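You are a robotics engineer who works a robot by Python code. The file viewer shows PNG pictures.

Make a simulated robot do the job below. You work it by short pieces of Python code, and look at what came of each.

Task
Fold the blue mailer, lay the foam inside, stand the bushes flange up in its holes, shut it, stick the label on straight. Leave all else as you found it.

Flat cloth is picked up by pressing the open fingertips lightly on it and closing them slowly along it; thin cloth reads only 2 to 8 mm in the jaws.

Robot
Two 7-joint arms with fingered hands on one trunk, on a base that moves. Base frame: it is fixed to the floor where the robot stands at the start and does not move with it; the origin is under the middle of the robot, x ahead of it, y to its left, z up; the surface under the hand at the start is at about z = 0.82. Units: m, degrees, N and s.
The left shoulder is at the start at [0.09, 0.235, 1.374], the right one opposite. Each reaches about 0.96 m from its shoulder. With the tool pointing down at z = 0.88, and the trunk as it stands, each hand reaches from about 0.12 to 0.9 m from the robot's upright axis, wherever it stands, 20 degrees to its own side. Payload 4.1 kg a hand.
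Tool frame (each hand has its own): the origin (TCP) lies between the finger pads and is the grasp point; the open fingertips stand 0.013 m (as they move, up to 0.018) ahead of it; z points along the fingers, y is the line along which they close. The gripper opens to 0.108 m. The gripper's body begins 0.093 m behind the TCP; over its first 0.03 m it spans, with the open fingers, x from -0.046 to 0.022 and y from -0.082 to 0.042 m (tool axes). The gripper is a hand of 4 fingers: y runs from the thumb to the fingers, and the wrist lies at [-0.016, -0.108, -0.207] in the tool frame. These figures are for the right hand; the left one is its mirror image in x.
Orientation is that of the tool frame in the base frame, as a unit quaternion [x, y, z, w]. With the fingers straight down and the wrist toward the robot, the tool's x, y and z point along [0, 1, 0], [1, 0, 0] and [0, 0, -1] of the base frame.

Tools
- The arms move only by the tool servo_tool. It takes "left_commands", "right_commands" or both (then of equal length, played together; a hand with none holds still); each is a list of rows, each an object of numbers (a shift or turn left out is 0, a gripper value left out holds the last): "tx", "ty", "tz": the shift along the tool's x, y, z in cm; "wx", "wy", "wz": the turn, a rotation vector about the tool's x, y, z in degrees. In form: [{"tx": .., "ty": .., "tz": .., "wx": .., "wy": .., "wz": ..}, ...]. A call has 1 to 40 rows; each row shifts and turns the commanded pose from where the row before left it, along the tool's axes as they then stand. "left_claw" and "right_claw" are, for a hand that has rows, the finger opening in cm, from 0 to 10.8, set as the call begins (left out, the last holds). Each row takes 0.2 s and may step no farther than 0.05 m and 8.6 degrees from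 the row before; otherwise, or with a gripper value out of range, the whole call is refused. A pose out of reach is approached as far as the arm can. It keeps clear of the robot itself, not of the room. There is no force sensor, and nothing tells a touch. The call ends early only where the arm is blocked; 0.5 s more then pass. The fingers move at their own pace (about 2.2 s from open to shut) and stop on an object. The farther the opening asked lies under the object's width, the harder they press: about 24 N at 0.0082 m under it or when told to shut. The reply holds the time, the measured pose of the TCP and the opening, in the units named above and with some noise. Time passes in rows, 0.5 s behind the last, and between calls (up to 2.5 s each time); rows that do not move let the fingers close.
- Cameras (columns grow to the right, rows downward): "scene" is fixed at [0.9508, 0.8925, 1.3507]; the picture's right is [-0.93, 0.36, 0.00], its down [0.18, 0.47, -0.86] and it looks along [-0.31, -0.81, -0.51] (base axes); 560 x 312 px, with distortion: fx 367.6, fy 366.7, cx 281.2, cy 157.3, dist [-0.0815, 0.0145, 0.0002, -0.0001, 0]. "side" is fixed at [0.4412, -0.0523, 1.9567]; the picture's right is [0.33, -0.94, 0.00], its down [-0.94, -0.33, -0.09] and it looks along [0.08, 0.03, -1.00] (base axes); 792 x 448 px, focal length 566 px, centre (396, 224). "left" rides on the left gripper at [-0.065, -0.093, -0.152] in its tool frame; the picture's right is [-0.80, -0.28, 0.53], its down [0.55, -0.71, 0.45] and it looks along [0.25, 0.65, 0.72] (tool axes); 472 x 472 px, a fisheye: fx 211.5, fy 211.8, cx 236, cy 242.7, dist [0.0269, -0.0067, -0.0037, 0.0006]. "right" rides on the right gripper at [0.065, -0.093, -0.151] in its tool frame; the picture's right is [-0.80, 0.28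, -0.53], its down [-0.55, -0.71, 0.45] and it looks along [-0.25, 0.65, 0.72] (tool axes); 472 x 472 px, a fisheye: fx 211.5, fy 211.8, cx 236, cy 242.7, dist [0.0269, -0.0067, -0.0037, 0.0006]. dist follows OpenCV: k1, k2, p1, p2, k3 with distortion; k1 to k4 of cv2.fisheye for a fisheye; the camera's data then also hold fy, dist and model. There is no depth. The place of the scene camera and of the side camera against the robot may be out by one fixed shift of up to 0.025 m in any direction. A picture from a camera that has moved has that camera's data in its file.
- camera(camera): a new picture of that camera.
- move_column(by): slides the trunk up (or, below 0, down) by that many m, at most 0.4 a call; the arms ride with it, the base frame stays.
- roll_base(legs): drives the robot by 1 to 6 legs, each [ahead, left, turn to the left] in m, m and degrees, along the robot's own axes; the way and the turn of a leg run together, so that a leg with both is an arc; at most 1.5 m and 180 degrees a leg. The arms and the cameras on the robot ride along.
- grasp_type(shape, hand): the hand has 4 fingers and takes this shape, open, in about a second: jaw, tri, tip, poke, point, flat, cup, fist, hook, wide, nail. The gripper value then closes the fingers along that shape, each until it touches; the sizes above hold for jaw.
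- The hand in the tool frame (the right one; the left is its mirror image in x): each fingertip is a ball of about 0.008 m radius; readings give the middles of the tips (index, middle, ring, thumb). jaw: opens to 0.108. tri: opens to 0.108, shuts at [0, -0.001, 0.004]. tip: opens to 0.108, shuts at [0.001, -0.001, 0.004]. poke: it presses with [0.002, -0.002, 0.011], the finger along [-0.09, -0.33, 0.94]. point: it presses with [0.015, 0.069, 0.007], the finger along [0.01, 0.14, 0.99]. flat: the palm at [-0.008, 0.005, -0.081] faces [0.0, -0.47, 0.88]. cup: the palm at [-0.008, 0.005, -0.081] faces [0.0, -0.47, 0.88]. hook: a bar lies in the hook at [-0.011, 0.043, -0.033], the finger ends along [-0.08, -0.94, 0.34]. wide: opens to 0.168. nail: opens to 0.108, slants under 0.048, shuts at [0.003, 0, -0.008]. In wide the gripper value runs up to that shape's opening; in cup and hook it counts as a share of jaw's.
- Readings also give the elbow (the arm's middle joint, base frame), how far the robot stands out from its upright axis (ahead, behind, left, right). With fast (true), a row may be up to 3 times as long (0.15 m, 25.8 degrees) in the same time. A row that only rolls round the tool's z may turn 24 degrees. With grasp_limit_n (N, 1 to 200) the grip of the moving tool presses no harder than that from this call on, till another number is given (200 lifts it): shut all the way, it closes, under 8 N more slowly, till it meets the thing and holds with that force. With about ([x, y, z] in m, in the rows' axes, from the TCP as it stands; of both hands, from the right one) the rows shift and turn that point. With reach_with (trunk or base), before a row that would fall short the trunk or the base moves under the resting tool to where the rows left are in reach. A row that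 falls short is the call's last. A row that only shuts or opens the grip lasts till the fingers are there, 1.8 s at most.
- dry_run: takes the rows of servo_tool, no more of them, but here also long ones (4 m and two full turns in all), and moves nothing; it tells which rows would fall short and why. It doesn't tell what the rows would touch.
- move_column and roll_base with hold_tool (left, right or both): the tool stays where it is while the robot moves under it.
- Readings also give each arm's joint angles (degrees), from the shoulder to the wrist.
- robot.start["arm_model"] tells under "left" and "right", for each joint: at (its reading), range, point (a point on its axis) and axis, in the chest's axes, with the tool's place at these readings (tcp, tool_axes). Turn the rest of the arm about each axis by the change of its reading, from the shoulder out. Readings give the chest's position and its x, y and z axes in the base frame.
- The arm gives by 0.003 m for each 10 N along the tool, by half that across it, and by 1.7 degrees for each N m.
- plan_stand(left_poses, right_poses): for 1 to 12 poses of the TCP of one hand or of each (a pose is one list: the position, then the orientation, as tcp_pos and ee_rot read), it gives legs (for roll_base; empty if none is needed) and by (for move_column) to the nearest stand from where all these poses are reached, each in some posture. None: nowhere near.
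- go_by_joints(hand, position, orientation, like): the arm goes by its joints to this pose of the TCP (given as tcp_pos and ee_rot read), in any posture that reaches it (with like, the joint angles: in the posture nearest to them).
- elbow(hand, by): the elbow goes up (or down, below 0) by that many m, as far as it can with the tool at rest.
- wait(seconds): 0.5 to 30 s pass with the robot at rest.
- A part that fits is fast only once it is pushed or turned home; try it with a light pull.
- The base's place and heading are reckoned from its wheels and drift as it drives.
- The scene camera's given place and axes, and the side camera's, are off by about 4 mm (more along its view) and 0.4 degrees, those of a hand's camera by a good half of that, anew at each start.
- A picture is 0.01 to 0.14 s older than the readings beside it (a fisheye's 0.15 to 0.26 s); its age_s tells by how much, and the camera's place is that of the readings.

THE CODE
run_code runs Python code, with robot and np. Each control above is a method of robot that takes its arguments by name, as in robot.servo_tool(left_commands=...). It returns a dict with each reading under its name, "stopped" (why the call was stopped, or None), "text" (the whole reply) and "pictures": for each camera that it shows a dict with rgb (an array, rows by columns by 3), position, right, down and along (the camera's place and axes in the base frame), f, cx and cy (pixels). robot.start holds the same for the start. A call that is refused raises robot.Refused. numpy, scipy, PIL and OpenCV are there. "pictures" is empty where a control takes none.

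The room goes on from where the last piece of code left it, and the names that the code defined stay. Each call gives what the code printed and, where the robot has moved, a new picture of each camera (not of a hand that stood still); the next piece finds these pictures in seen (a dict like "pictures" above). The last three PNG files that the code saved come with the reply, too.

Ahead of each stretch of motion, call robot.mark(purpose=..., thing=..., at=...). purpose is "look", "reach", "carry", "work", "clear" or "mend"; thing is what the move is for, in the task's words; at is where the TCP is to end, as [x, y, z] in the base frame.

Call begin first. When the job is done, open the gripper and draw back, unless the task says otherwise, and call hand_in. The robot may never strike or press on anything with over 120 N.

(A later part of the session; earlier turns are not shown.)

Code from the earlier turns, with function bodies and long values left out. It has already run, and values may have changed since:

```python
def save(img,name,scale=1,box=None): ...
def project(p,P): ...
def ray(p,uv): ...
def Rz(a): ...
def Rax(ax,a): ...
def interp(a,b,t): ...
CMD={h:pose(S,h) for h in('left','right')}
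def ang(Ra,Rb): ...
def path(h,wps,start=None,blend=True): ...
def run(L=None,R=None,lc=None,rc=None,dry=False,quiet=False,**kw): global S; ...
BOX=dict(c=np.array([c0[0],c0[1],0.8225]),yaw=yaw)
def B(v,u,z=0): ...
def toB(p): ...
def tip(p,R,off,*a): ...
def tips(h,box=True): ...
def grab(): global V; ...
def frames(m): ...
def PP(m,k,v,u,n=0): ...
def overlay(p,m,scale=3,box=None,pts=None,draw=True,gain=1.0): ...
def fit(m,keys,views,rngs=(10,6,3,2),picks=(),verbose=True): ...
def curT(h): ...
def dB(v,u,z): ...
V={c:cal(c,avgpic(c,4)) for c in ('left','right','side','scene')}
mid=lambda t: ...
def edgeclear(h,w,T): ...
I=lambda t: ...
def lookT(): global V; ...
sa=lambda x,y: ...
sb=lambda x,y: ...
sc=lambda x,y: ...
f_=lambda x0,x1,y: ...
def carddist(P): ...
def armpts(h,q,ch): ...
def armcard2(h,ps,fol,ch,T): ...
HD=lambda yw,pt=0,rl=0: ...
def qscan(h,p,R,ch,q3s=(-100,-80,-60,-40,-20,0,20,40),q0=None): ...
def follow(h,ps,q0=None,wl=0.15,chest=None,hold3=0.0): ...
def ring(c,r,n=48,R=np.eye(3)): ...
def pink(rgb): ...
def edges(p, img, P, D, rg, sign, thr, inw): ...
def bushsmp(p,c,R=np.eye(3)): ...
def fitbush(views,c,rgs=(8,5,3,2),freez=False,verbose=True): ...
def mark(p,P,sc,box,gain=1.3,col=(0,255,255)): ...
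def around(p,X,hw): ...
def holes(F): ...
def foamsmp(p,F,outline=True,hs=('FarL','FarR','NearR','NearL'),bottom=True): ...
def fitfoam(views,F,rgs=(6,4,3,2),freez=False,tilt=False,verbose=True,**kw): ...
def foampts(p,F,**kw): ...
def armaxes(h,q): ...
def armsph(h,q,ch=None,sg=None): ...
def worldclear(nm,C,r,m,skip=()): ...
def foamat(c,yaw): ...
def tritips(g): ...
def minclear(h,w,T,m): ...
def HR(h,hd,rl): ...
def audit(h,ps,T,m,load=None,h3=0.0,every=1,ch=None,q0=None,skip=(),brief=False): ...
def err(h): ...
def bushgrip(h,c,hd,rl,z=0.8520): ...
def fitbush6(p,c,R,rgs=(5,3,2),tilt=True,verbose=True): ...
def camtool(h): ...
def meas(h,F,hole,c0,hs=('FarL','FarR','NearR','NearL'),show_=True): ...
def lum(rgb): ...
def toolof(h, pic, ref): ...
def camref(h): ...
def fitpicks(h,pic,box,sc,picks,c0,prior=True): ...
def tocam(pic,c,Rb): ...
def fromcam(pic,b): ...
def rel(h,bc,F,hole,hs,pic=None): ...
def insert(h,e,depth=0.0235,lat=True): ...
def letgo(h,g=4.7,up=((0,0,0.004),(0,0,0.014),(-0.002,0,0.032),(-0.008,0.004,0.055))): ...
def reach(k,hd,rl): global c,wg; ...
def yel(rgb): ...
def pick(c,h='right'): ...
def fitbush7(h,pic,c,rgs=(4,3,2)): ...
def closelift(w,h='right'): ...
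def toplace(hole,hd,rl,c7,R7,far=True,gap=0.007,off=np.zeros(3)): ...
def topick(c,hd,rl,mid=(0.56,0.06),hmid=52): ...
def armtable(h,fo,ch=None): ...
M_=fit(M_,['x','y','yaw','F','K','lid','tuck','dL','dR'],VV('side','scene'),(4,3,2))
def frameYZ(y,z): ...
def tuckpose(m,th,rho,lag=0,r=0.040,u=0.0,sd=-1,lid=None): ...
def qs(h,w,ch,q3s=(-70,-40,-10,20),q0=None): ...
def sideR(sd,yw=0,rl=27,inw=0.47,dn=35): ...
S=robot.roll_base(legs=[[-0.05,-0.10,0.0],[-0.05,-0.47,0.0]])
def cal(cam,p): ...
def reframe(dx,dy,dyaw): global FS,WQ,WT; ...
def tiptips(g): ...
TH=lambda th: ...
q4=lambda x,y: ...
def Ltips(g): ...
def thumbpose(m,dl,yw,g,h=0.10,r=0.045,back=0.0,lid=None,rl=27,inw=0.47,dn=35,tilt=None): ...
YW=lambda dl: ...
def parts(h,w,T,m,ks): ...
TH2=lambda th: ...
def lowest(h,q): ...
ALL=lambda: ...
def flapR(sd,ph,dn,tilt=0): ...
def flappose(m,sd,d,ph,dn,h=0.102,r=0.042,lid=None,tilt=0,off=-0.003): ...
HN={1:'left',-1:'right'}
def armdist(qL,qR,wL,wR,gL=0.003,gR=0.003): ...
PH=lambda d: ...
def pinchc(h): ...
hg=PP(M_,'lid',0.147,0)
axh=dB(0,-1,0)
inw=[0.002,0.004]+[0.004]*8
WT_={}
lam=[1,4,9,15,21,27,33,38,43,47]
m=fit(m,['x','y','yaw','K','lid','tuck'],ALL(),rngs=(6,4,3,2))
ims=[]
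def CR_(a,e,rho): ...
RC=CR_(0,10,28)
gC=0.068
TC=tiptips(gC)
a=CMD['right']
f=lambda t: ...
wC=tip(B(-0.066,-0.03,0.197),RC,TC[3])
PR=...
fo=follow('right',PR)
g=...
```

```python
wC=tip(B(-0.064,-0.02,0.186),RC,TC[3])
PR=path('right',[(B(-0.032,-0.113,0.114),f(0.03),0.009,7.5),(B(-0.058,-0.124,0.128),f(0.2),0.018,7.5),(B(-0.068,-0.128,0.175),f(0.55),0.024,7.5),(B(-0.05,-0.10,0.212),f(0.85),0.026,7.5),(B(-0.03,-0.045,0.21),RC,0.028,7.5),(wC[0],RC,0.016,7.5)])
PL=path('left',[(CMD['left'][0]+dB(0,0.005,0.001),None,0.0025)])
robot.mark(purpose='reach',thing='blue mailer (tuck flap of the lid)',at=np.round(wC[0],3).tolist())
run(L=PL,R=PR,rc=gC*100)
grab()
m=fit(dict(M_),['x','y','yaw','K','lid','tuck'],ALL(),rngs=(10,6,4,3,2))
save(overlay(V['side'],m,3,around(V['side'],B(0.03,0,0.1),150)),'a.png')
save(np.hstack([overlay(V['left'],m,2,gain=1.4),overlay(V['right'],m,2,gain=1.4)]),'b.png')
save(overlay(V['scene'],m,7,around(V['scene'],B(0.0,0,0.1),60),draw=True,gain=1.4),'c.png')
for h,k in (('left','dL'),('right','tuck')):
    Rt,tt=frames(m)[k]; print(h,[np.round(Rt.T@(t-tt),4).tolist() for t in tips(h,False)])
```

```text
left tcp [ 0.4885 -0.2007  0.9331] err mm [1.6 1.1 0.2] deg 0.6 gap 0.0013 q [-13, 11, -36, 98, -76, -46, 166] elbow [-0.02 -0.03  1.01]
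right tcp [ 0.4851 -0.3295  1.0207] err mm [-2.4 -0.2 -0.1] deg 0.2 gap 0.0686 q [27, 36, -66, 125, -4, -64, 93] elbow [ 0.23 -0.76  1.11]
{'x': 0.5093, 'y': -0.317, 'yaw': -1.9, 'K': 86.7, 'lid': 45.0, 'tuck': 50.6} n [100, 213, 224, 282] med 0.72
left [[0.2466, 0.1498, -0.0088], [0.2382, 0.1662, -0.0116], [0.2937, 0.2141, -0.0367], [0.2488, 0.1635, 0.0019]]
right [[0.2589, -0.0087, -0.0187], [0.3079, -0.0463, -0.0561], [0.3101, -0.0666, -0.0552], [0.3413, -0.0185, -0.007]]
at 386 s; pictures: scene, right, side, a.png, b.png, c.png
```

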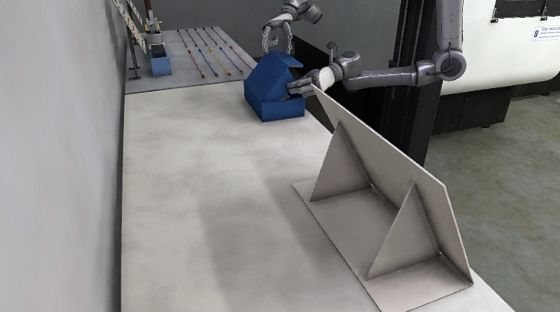

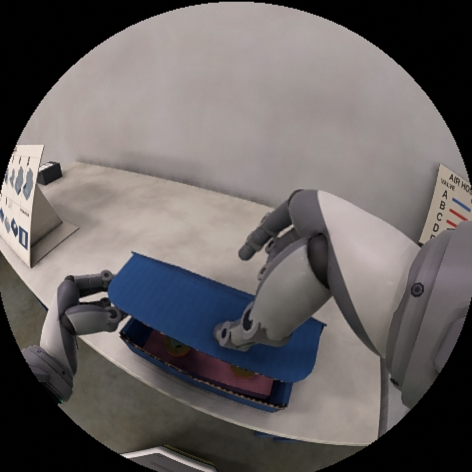

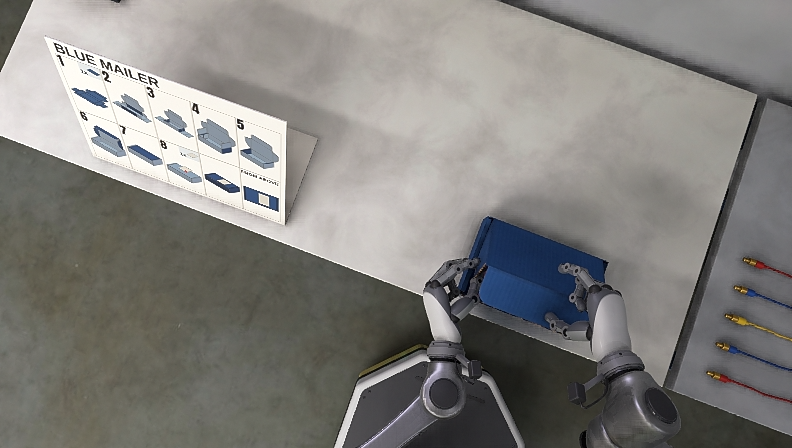

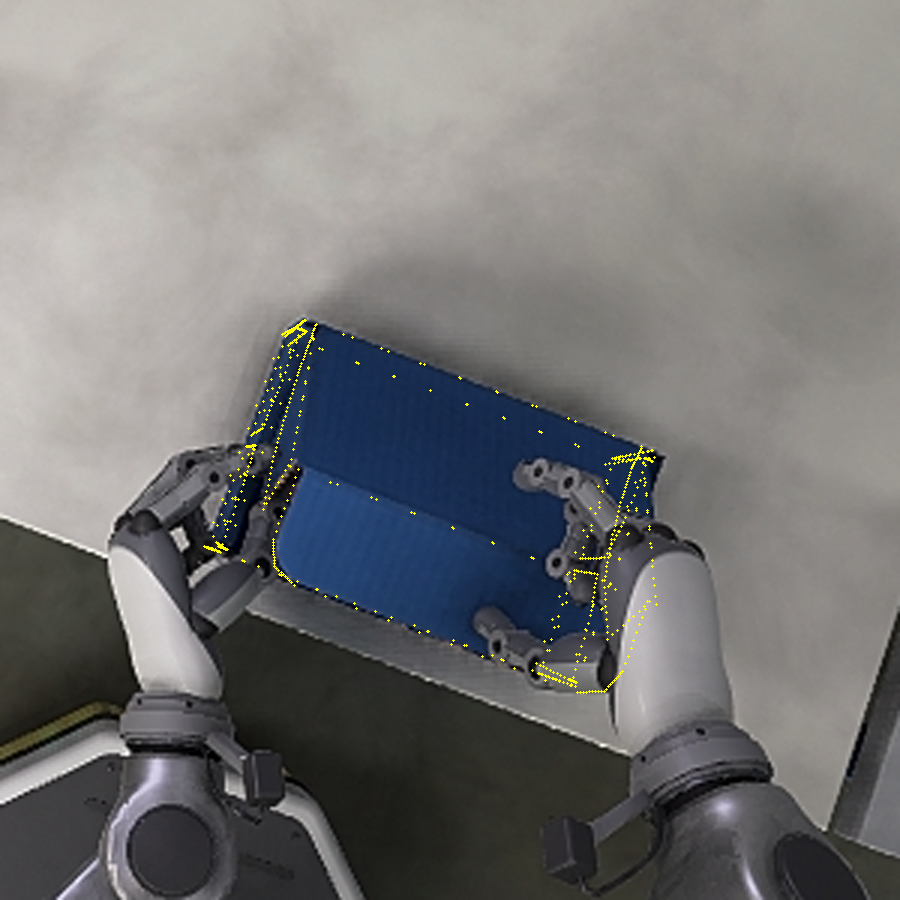

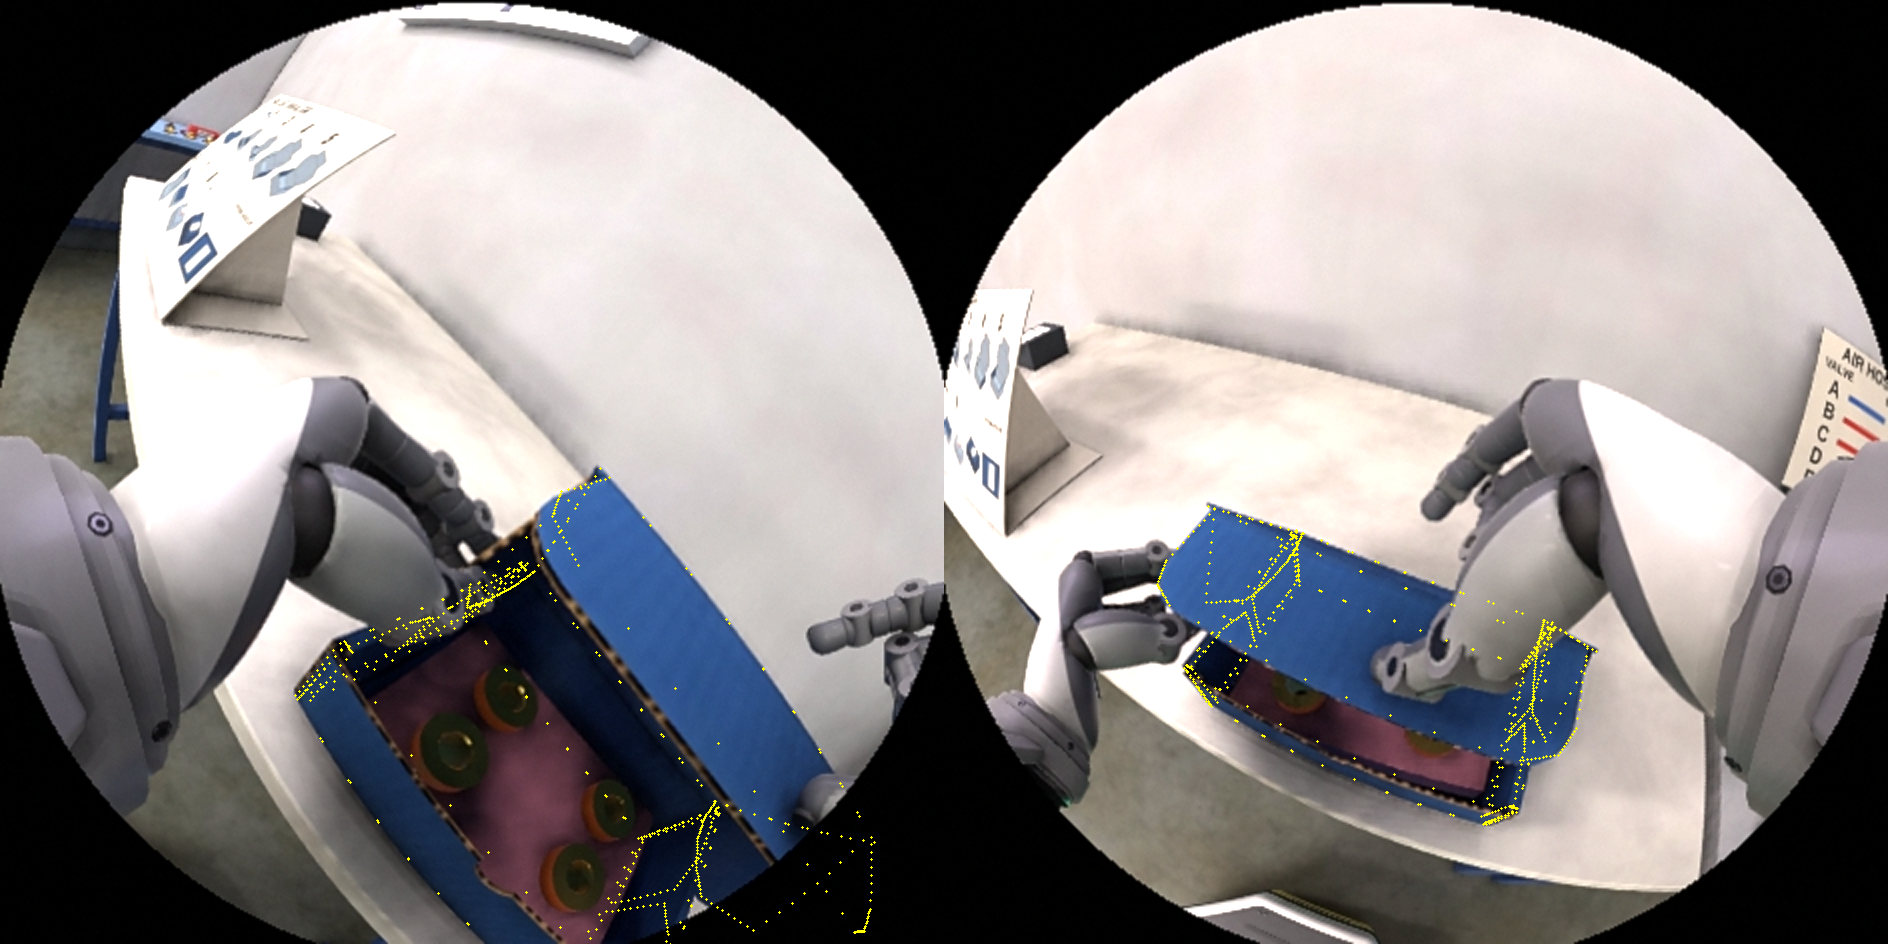

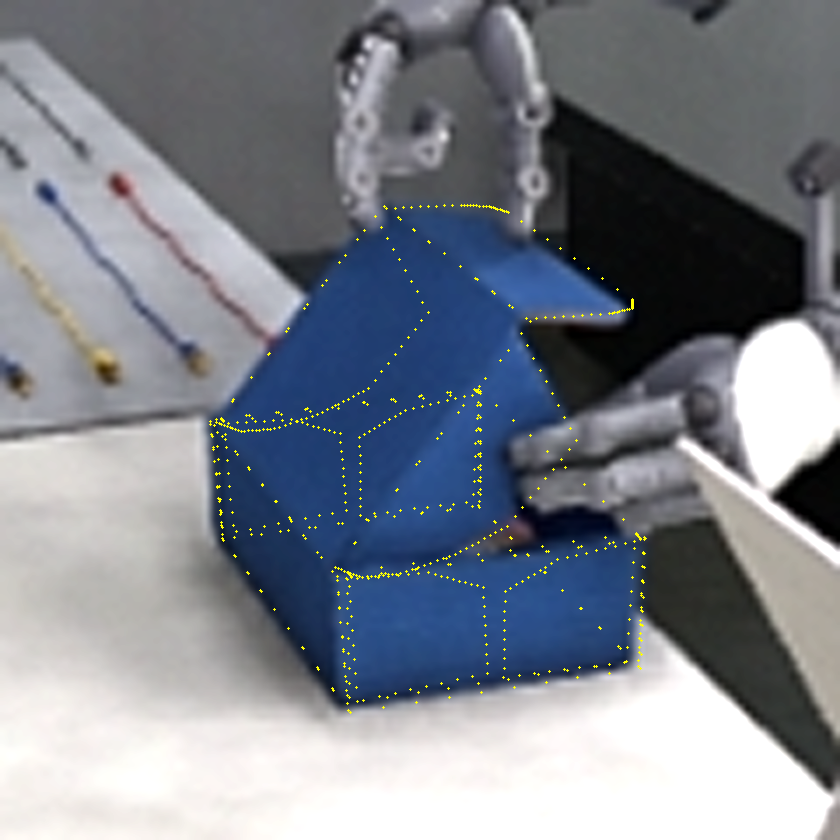

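```python
m=fit(m,['x','y','yaw','K','lid','tuck'],[V['left'],V['right'],V['side']],rngs=(4,3,2))
m2=fit(m,['x','y','yaw','lid','tuck'],[V['right']],rngs=(4,3,2))
a=np.hstack([overlay(V['left'],m,8,(300,370,402,472),draw=False,gain=3.0),overlay(V['right'],m,8,(235,320,337,422),draw=False,gain=2.0)]); save(a,'a.png')
M_.update({k:m[k] for k in ('x','y','yaw','K','lid','tuck')}); M_.update(dL=85,dR=86); BOX['c'][:2]=[M_['x'],M_['y']]; BOX['yaw']=M_['yaw']
print(tips('right'),tips('left'),np.round(toB(PP(m,'lid',0.147,0)),4),np.round(toB(PP(m,'lid',0.296,0)),4))
TCm=curT('right'); dC=np.linalg.norm(TCm[0]-TCm[3])
def cgrip(lam,th,r,e=None,u=-0.015,K=None,pen=0.0):
    mm=dict(M_); mm['K']=K or M_['K']; mm['lid']=lam+90-mm['K']; mm['tuck']=th
    P=PP(mm,'tuck',0.296+r,u,-0.008); Rl,tl=frames(mm)['lid']
    def pz(e): return tip(P,CR_(0,e,28),TCm[3])
    if e is None:
        from scipy.optimize import brentq
        e=brentq(lambda e:(Rl.T@(pz(e)[0]+pz(e)[1]@TCm[0]-tl))[2]+0.008-pen,-30,45)
    return pz(e),mm,e
plan=[(42,60,.045,7),(43,70,.045,3.5),(45,80,.044,0.5),(49,90,.043,None),(53,97,.042,None),(57,102,.041,None),(61,104,.04,None),(65,104,.039,None),(68,103,.037,None),(71,102,.035,None),(73,101,.033,None)]
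CG=[cgrip(*p) for p in plan]
fo=follow('right',[c[0] for c in CG])
for p,(w,mm,e),o in zip(plan,CG,fo): print(p[:3],round(e,1),np.round(toB(w[0]),3),'edge',np.round(toB(PP(mm,'tuck',0.358,0))[[0,2]],4),o,parts('right',w,TCm,mm,['lid','tuck','F']))
a=CMD['left']
PL=[a]*2+path('left',[(a[0]+dB(-0.03,0.012,0.006),None,0.014),(a[0]+dB(-0.06,0.045,0.025),None,0.024),(a[0]+dB(-0.07,0.09,0.06),None,0.028)])
fo=follow('left',PL)
for i,(w,o) in enumerate(zip(PL,fo)):
    g=min(0.03,0.002+0.045*0.2*(i)); print(i,np.round(toB(w[0]),3),o,parts('left',w,tritips(g),M_,['tuck','dL','tL','F']))
```

```text
{'x': 0.509, 'y': -0.3168, 'yaw': -2.1, 'K': 86.4, 'lid': 45.2, 'tuck': 52.9} n [102, 214, 229] med 0.67
{'x': 0.5092, 'y': -0.3168, 'yaw': -2.0, 'lid': 45.3, 'tuck': 52.3} n [213] med 0.52
[[ 0.0182 -0.0088  0.2008]
 [-0.0322 -0.0465  0.2362]
 [-0.0343 -0.0668  0.2352]
 [-0.0637 -0.0188  0.1858]] [[-0.0155  0.1172  0.1171]
 [-0.0222  0.1195  0.0999]
 [-0.0956  0.1427  0.1089]
 [-0.0269  0.106   0.1099]] [0.0809 0.     0.0694] [-0.0182 -0.      0.1807]
(42, 60, 0.045) 7 [-0.023 -0.013  0.188] edge [-0.0795  0.1672] ([27, 34, -65, 124, -3, -68, 95], 4, 0.0) lid:idxT 25 | tuck:thbT -1 | F:thbT 102
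(43, 70, 0.045) 3.5 [-0.024 -0.013  0.175] edge [-0.0778  0.1541] ([28, 34, -65, 122, 1, -68, 94], 4, 0.0) lid:idxT 16 | tuck:thbT -1 | F:thbT 91
(45, 80, 0.044) 0.5 [-0.023 -0.013  0.161] edge [-0.0753  0.1392] ([28, 33, -65, 121, 4, -67, 94], 3, 0.0) lid:idxT 9 | tuck:thbT -1 | F:thbT 79
(49, 90, 0.043) -3.7 [-0.024 -0.013  0.141] edge [-0.0722  0.1203] ([28, 33, -65, 118, 8, -66, 94], 5, 0.0) lid:idxT -1 | tuck:thbT -1 | F:thbT 63
(53, 97, 0.042) 0.0 [-0.024 -0.013  0.131] edge [-0.0691  0.1053] ([26, 33, -65, 117, 2, -64, 94], 6, 0.0) lid:idxT -1 | tuck:thbT -1 | F:thbT 50
(57, 102, 0.041) 3.3 [-0.025 -0.013  0.122] edge [-0.0663  0.0926] ([24, 32, -66, 115, -4, -61, 94], 6, 0.0) lid:idxT -1 | tuck:thbT -1 | F:thbT 39
(61, 104, 0.04) 6.4 [-0.026 -0.013  0.114] edge [-0.0655  0.0817] ([21, 31, -66, 113, -9, -58, 95], 6, 0.0) lid:idxT -1 | tuck:thbT -1 | F:thbT 29
(65, 104, 0.039) 9.6 [-0.029 -0.013  0.107] edge [-0.066   0.0715] ([19, 31, -66, 112, -15, -55, 96], 6, 0.0) lid:idxT -1 | tuck:thbT -1 | F:thbT 19
(68, 103, 0.037) 11.0 [-0.031 -0.013  0.102] edge [-0.067   0.0639] ([18, 30, -66, 111, -18, -54, 96], 3, 0.0) lid:idxT -1 | tuck:thbT -1 | F:thbT 13
(71, 102, 0.035) 12.4 [-0.032 -0.013  0.097] edge [-0.0675  0.0563] ([16, 30, -65, 109, -21, -52, 97], 3, 0.0) lid:idxT -1 | tuck:thbT -1 | F:thbT 7
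(73, 101, 0.033) 12.8 [-0.033 -0.013  0.094] edge [-0.0681  0.0513] ([16, 30, -65, 109, -22, -51, 97], 1, 0.0) lid:idxT -1 | tuck:thbT -1 | F:thbT 4
0 [-0.026  0.114  0.109] ([-14, 10, -35, 97, -76, -44, 165], 2, 0.0) tuck:thb 34 | dL:idxT -4 | tL:midT 20 | F:rngT 32
1 [-0.026  0.114  0.109] ([-14, 9, -34, 97, -77, -43, 164], 1, 0.0) tuck:thb 34 | dL:idxT 0 | tL:midT 21 | F:rngT 32
2 [-0.038  0.119  0.112] ([-17, 9, -33, 99, -78, -41, 164], 2, 0.0) tuck:thb 38 | dL:thbT 5 | tL:midT 26 | F:rngT 38
3 [-0.05   0.123  0.114] ([-19, 9, -33, 100, -79, -40, 164], 2, 0.0) tuck:thbT 42 | dL:thbT 10 | tL:midT 32 | F:thbT 40
4 [-0.062  0.133  0.119] ([-21, 9, -32, 103, -79, -39, 163], 2, 0.0) tuck:thbT 45 | dL:thbT 17 | tL:thbT 40 | F:thbT 42
5 [-0.076  0.148  0.128] ([-24, 10, -30, 106, -78, -37, 162], 3, 0.0) tuck:thbT 47 | dL:thbT 33 | tL:thbT 50 | F:thbT 51
6 [-0.087  0.164  0.138] ([-26, 11, -29, 109, -77, -35, 160], 3, 0.0) tuck:thbT 52 | dL:thbT 52 | tL:thbT 66 | F:thbT 67
7 [-0.092  0.184  0.154] ([-28, 11, -27, 113, -72, -34, 155], 5, 0.0) tuck:thbT 63 | dL:thbT 71 | tL:thbT 88 | F:thbT 89
8 [-0.096  0.204  0.169] ([-29, 12, -25, 117, -67, -33, 151], 5, 0.0) tuck:thbT 79 | dL:thbT 93 | tL:thbT 112 | F:thbT 113
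at 386 s; pictures: a.png
```

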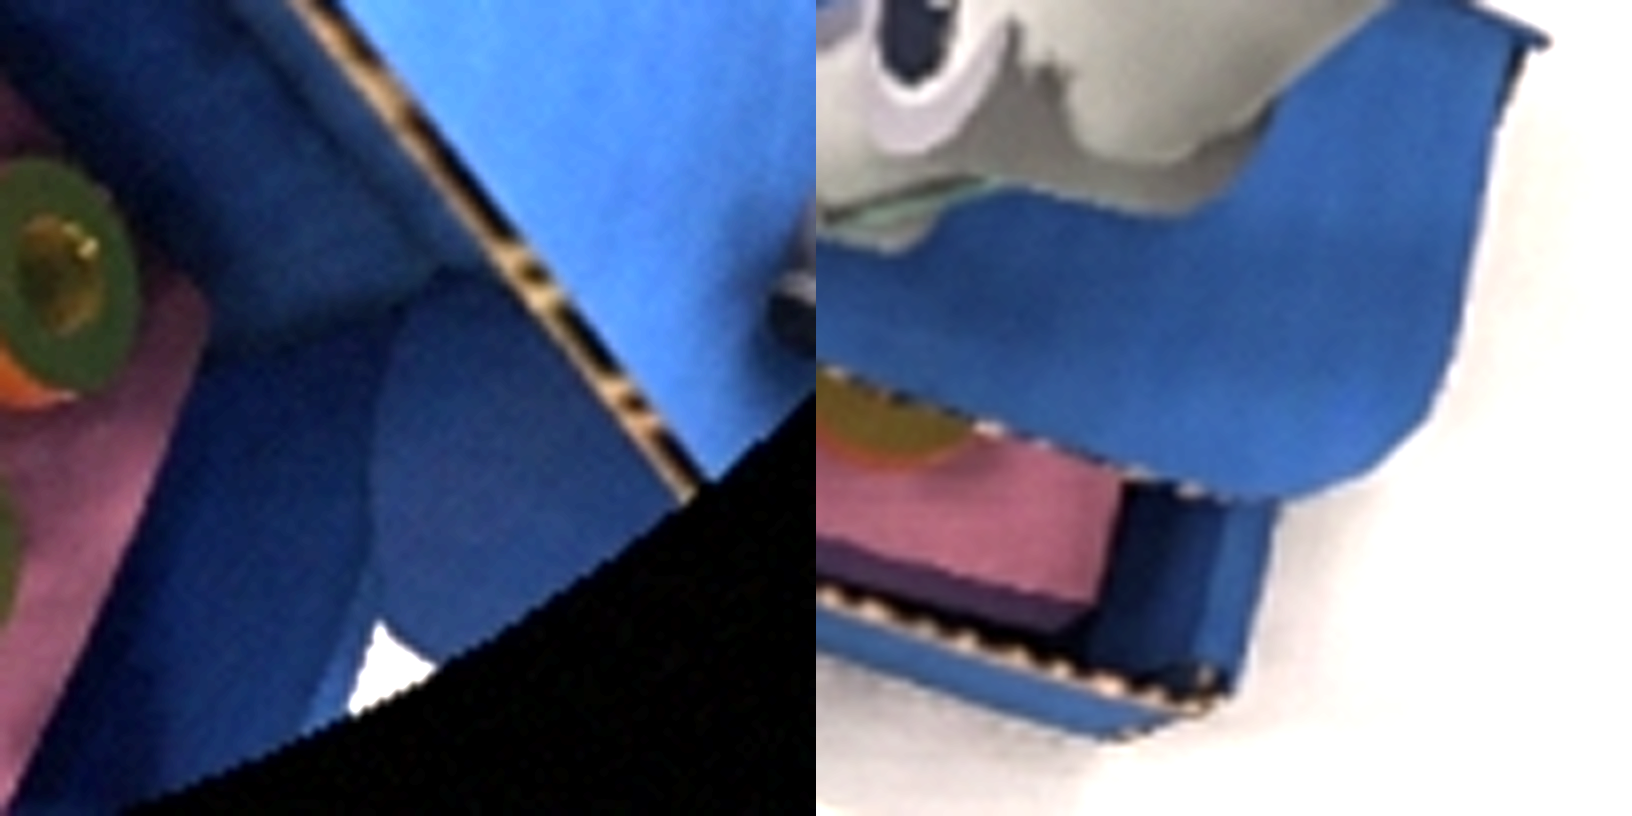

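```python
PL=[a]*3+PL[2:]
PR=[CMD['right']]*5+[c[0] for c in CG[:3]]+[interp(CG[2][0],CG[3][0],0.5)]+[c[0] for c in CG[3:7]]
robot.mark(purpose='work',thing='blue mailer (tuck flap of the lid)',at=np.round(PR[-1][0],3).tolist())
run(L=PL,R=PR,lc=3.2)
grab()
m=fit(dict(CG[6][1],dL=88),['x','y','yaw','K','lid','tuck'],ALL(),rngs=(10,6,4,3,2))
save(overlay(V['side'],m,3,around(V['side'],B(0.03,0,0.1),150)),'a.png')
save(np.hstack([overlay(V['left'],m,2,gain=1.4),overlay(V['right'],m,2,gain=1.4)]),'b.png')
save(overlay(V['scene'],m,7,around(V['scene'],B(0.0,0,0.1),60),draw=False,gain=1.4),'c.png')
Rt,tt=frames(m)['tuck']; print([np.round(Rt.T@(t-tt),4).tolist() for t in tips('right',False)]); print(tips('right'))
```

```text
left tcp [ 0.4219 -0.1084  0.9927] err mm [ 1.7  1.  -0.2] deg 0.3 gap 0.0322 q [-25, 22, -32, 117, -67, -42, 159] elbow [-0.1   0.04  1.05]
right tcp [ 0.4801 -0.3295  0.9379] err mm [-2.1 -1.1  0.6] deg 0.4 gap 0.0696 q [22, 32, -67, 114, -10, -59, 96] elbow [ 0.2  -0.74  1.08]
{'x': 0.5119, 'y': -0.3156, 'yaw': -2.0, 'K': 88.4, 'lid': 64.2, 'tuck': 96.0} n [188, 194, 236, 281] med 0.74
[[0.2937, -0.013, 0.0684], [0.2755, -0.0468, 0.0071], [0.278, -0.0665, 0.0054], [0.3341, -0.0184, -0.0058]]
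[[ 0.0136 -0.0118  0.1152]
 [-0.0368 -0.0455  0.1545]
 [-0.0394 -0.0653  0.1528]
 [-0.0703 -0.0171  0.1047]]
at 391 s; pictures: scene, right, left, side, a.png, b.png, c.png
```

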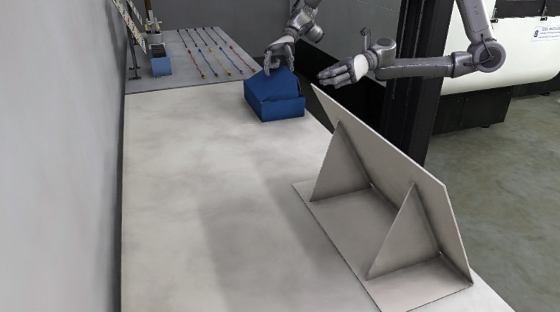

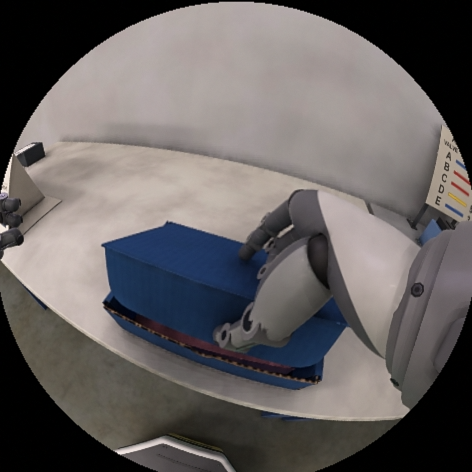

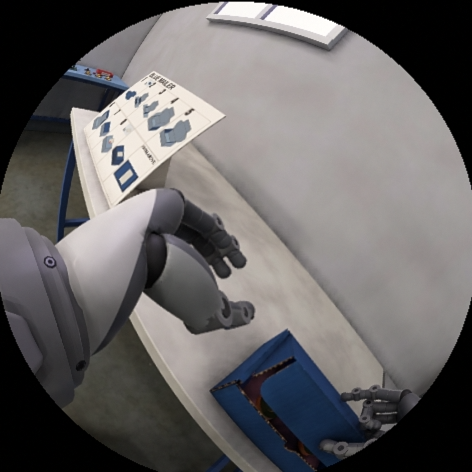

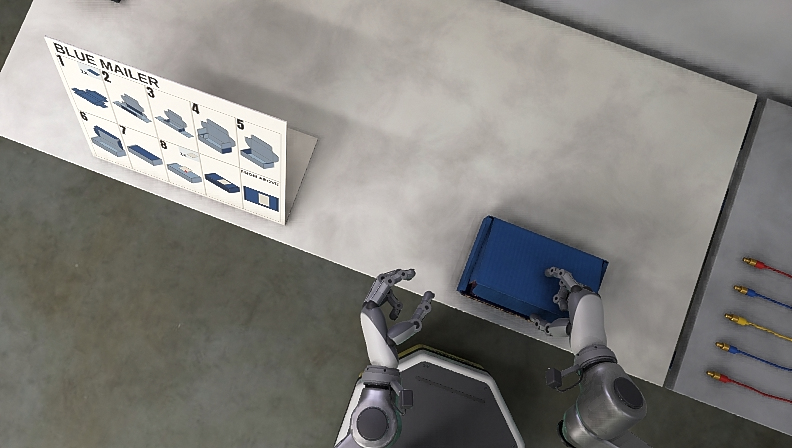

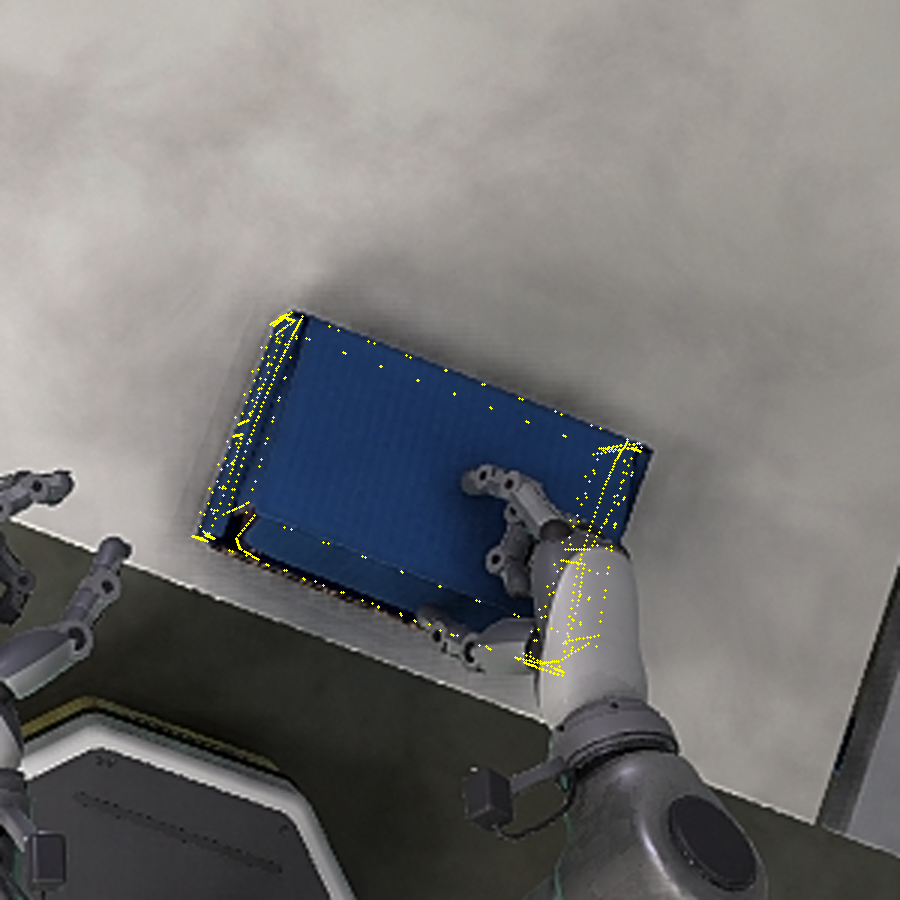

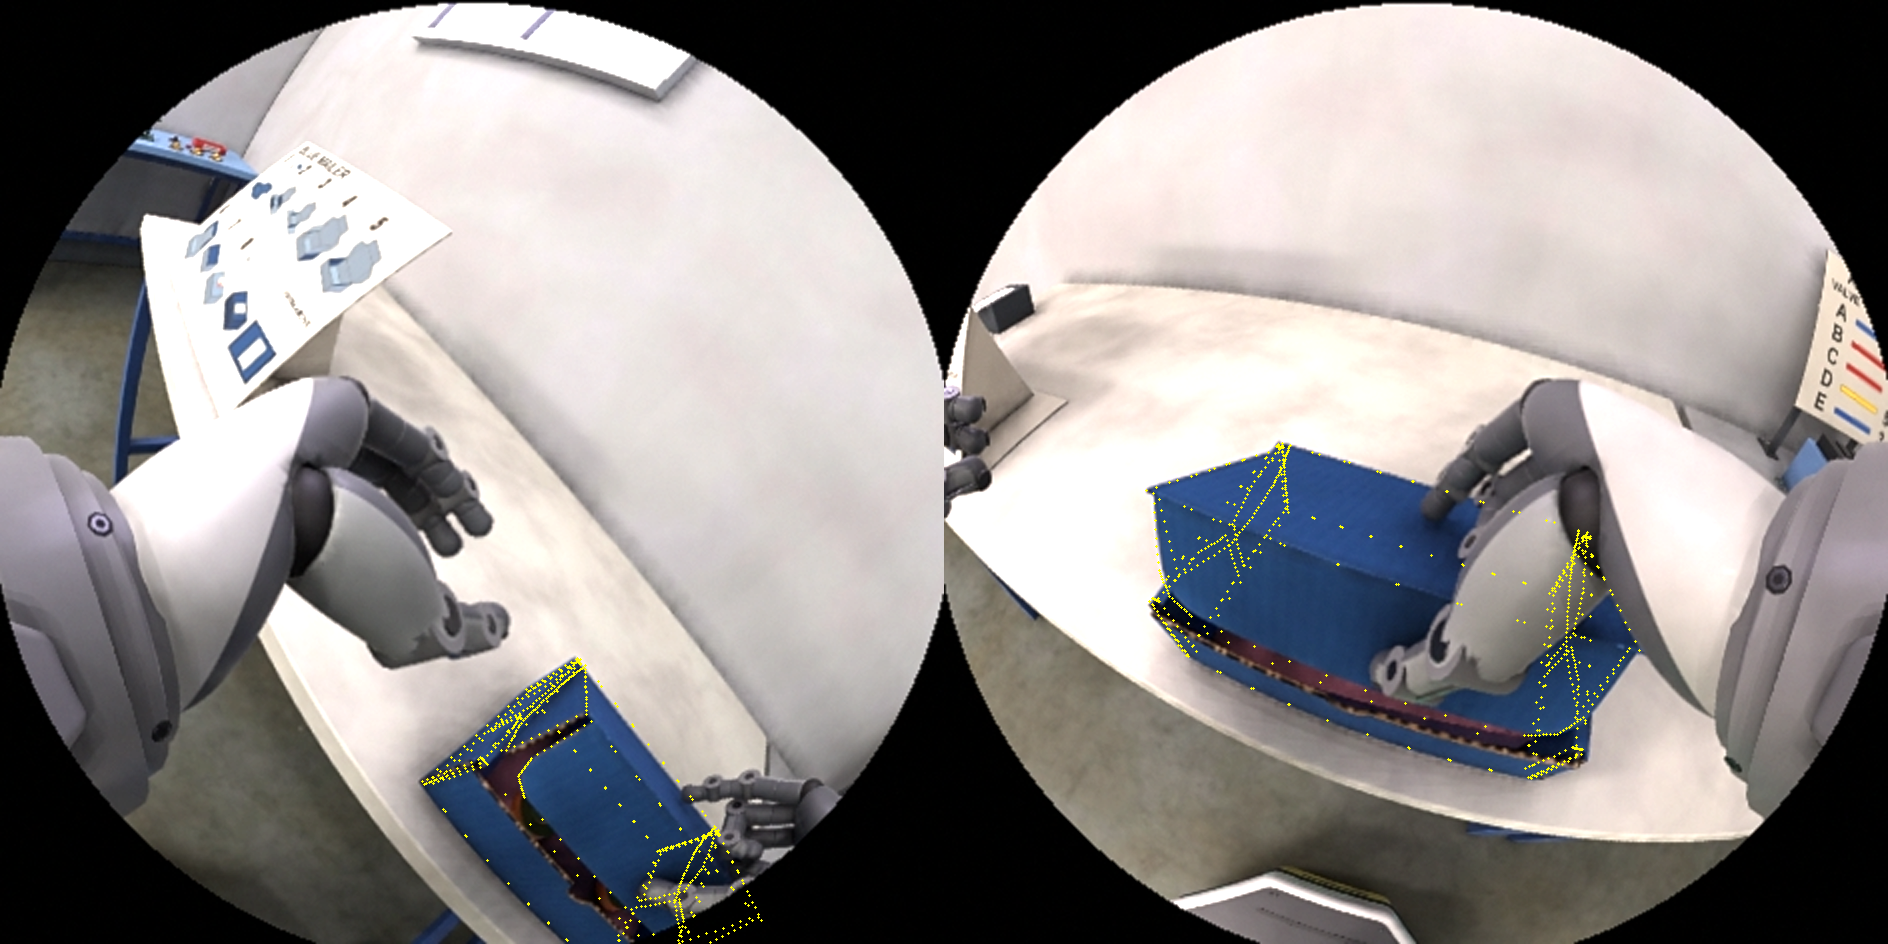

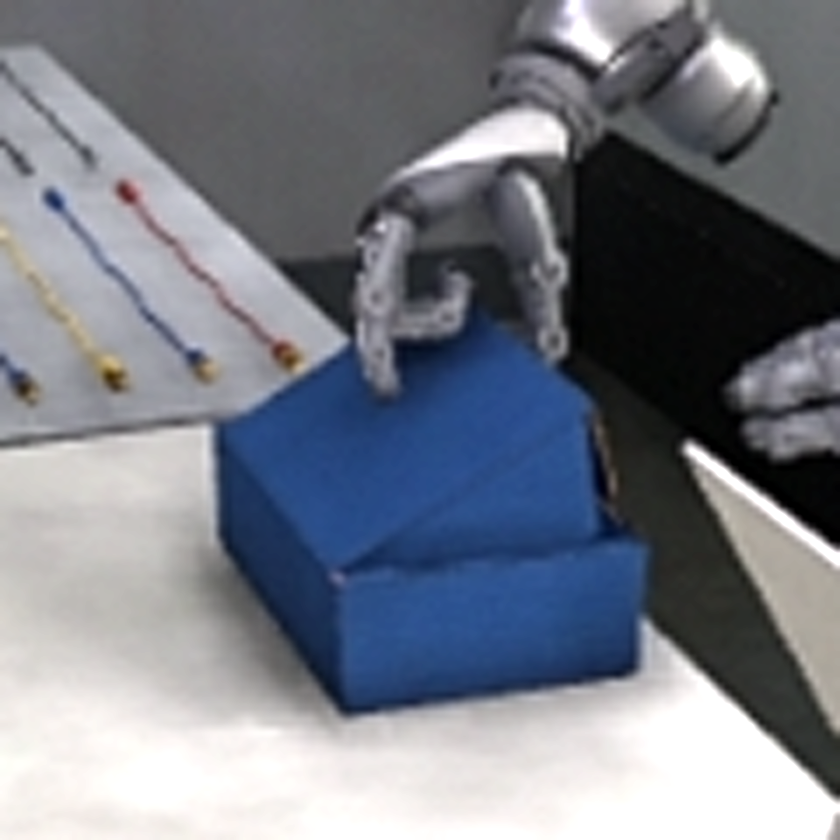

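```python
def edgeinfo(m):
    Rb,tb=frames(m)['base']; f=lambda P:np.round((Rb.T@(P-tb))[[0,2]],4)
    print('edge',f(PP(m,'tuck',0.358,0)),'crease',f(PP(m,'tuck',0.296,0)),'wall',f(PP(m,'F',-0.146,0)),'thumb',f(tips('right',False)[3]),'index',f(tips('right',False)[0]),'lam',round(m['K']+m['lid']-90,1))
edgeinfo(m)
def ovl(m,c,sc,box):
    P=np.array([PP(m,'tuck',0.358,u) for u in np.linspace(-0.085,0.085,30)]+[PP(m,'tuck',0.296,u) for u in np.linspace(-0.105,0.105,30)]+[PP(m,'F',-0.146,u) for u in np.linspace(-0.115,0.115,30)]+[PP(m,'F',-0.0765,u) for u in np.linspace(-0.115,0.115,30)])
    return mark(V[c],P,sc,box,gain=1.8)
save(ovl(m,'right',7,(90,230,340,400)),'a.png'); save(ovl(m,'left',8,(200,325,380,472)),'b.png')
```

```text
edge [-0.0765  0.0813] crease [-0.0538  0.139 ] wall [-0.0769  0.0695] thumb [-0.0732  0.1057] index [0.0107 0.1162] lam 62.6
at 391 s; pictures: a.png, b.png
```

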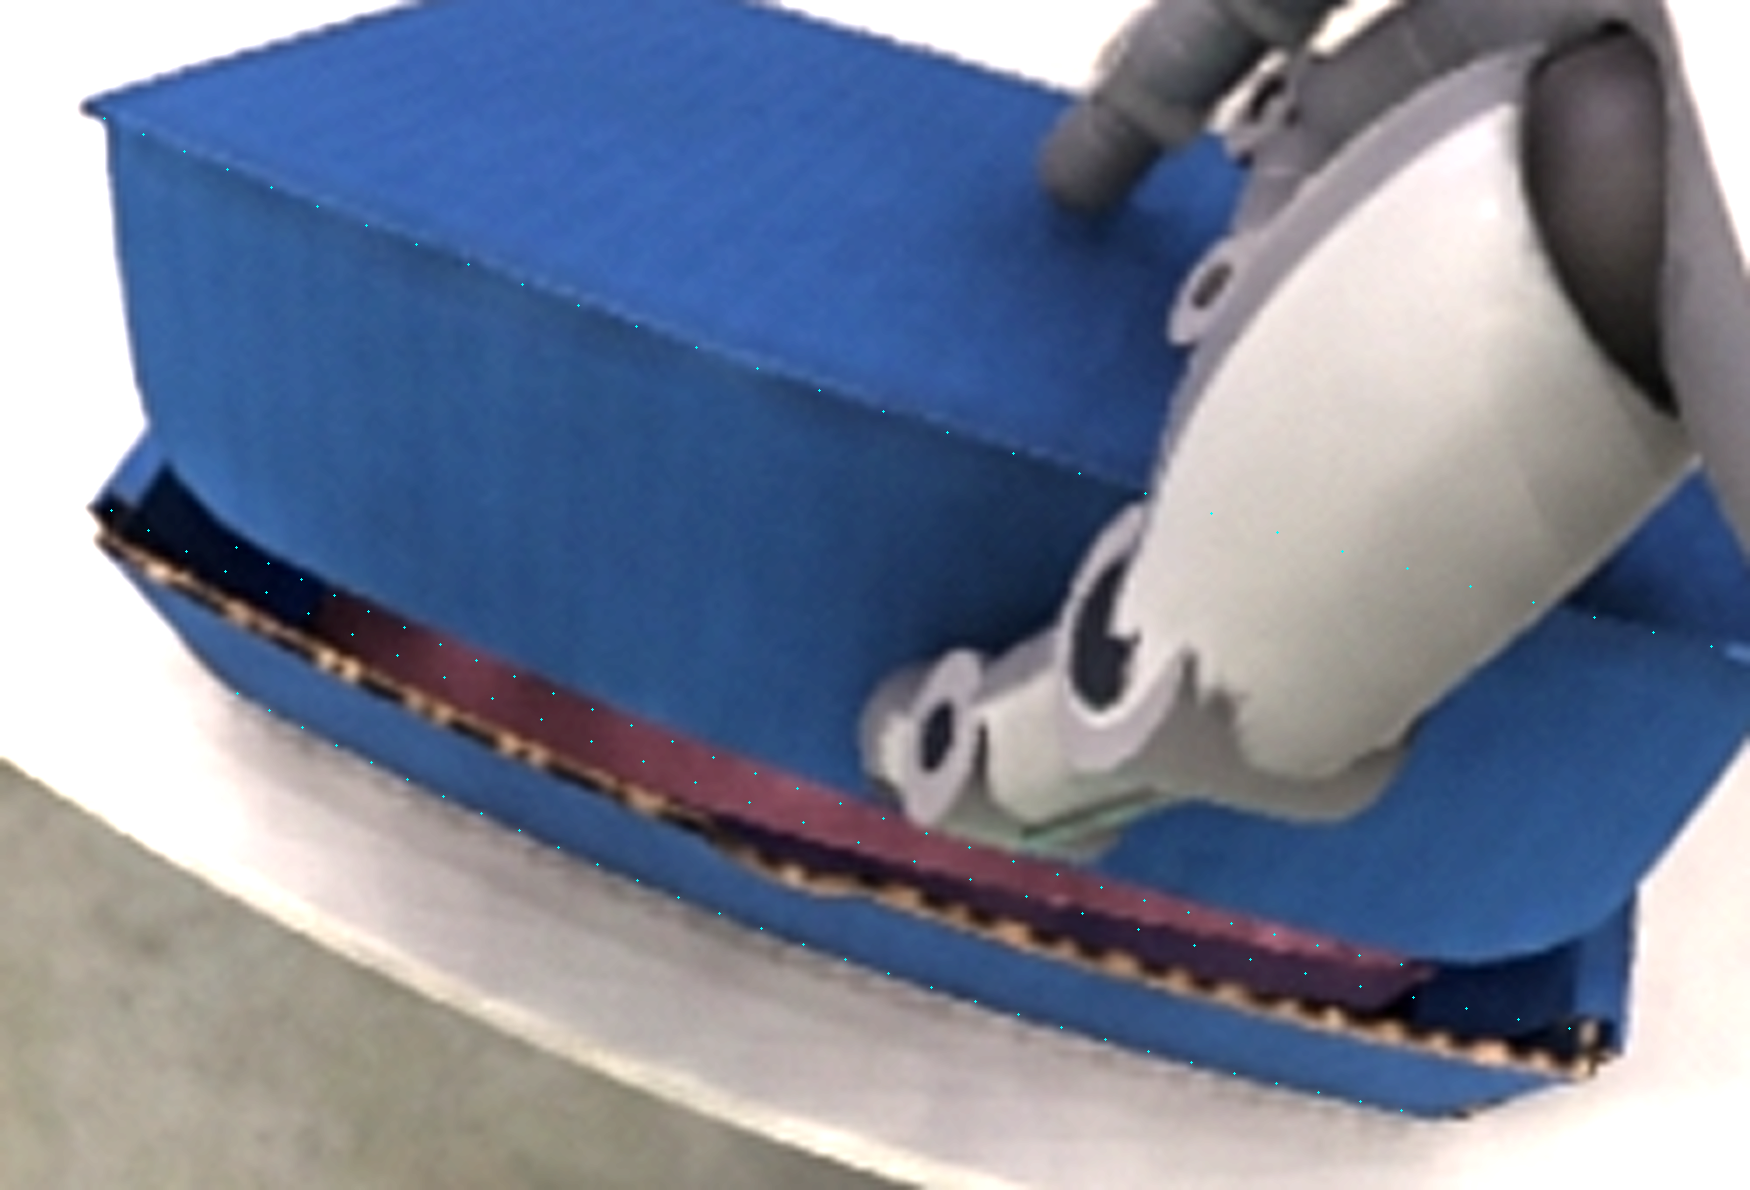

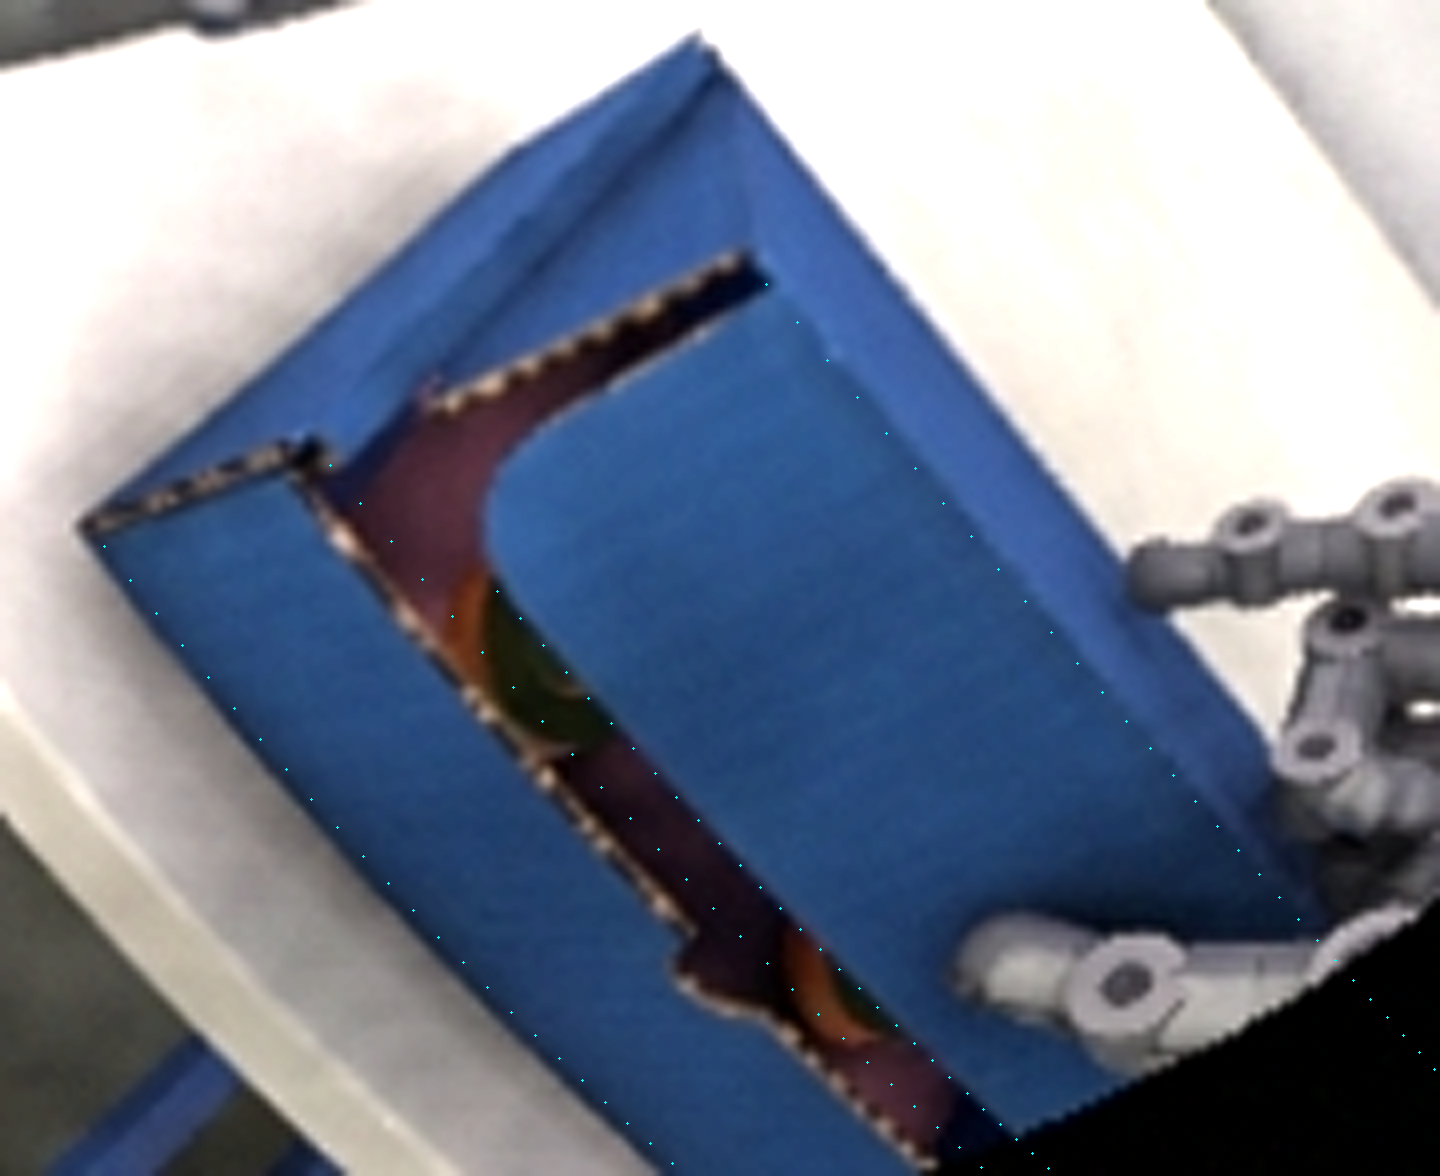

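```python
def linefit(m,picks,x0=(-0.076,0.075)):
    Rb,tb=frames(m)['base']; rays=[]
    for c,sc,o,pts in picks:
        for q in pts:
            uv=(np.array(q)+0.5)/sc-0.5+o; d=ray(V[c],uv); d=d[1] if isinstance(d,tuple) else d
            rays.append((Rb.T@(np.array(V[c]['position'])-tb),Rb.T@np.array(d)))
    A=[];b=[]
    for o,d in rays:
        n=np.array([-d[2],d[0]]); n/=np.linalg.norm(n); A.append(n); b.append(n@o[[0,2]])
    x=np.linalg.lstsq(np.array(A),np.array(b),rcond=None)[0]; return np.round(x,4),np.round((np.array(A)@x-b)*1e3,1)
print('wall',linefit(m,[('right',7,(90,230),[(340,663),(640,798),(1120,962),(1380,1028)]),('left',8,(200,325),[(345,540),(480,705),(660,905),(880,1120)])]))
print('edge',linefit(m,[('right',7,(90,230),[(330,585),(600,700),(850,795),(1150,880),(1400,950)]),('left',8,(200,325),[(540,630),(700,810),(900,1020)])]))
print('foot',linefit(m,[('right',7,(90,230),[(400,785),(700,910),(1200,1073)]),('left',8,(200,325),[(200,705),(450,975),(600,1118)])]))
print('crease',linefit(m,[('right',7,(90,230),[(300,192),(700,340),(1100,473)]),('left',8,(200,325),[(830,350),(1000,545),(1200,785)])]))
```

```text
wall (array([-0.0808,  0.0654]), array([-0.3, -0. ,  0.1,  0.2, -0.3,  0. ,  0.2,  0.1]))
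edge (array([-0.0745,  0.0807]), array([ 0.7,  0.1,  0.2, -1. , -0.1,  0. , -0.1,  0.1]))
foot (array([-0.0759, -0.0083]), array([ 0.3, -0.5,  0.2,  0.9, -0.2, -0.6]))
crease (array([-0.0552,  0.1424]), array([ 0. , -0.1,  0.1,  0.7, -0.5, -0.2]))
at 391 s; pictures: none, as the robot has not moved
```

```python
M_.update({k:m[k] for k in ('x','y','yaw','K','lid','tuck')}); M_.update(dL=88,F=86); BOX['c'][:2]=[M_['x'],M_['y']]; BOX['yaw']=M_['yaw']
PR=[(CG[6][0][0]+dB(0.003,0,-0.001),CG[6][0][1])]+[(c[0][0]+dB(0.004,0,0),c[0][1]) for c in CG[7:10]]
robot.mark(purpose='work',thing='blue mailer (tuck flap of the lid)',at=np.round(PR[-1][0],3).tolist())
run(R=PR)
grab()
m=fit(dict(M_,lid=73,tuck=98),['x','y','yaw','K','lid','F'],ALL(),rngs=(10,6,4,3,2))
edgeinfo(m)
save(ovl(m,'right',7,(90,230,340,400)),'a.png'); save(ovl(m,'left',8,(200,325,380,472)),'b.png')
```

```text
right tcp [ 0.4786 -0.3278  0.9219] err mm [-1.8  0.6  1.3] deg 0.5 gap 0.0686 q [17, 30, -67, 110, -21, -53, 98] elbow [ 0.16 -0.73  1.06]
{'x': 0.518, 'y': -0.3164, 'yaw': -3.8, 'K': 89.3, 'lid': 72.3, 'F': 90.9} n [168, 179, 241, 286] med 0.92
edge [-0.0752  0.0567] crease [-0.0639  0.1177] wall [-0.0754  0.0695] thumb [-0.0777  0.087 ] index [0.003  0.1045] lam 71.5
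at 392 s; pictures: scene, right, side, a.png, b.png
```

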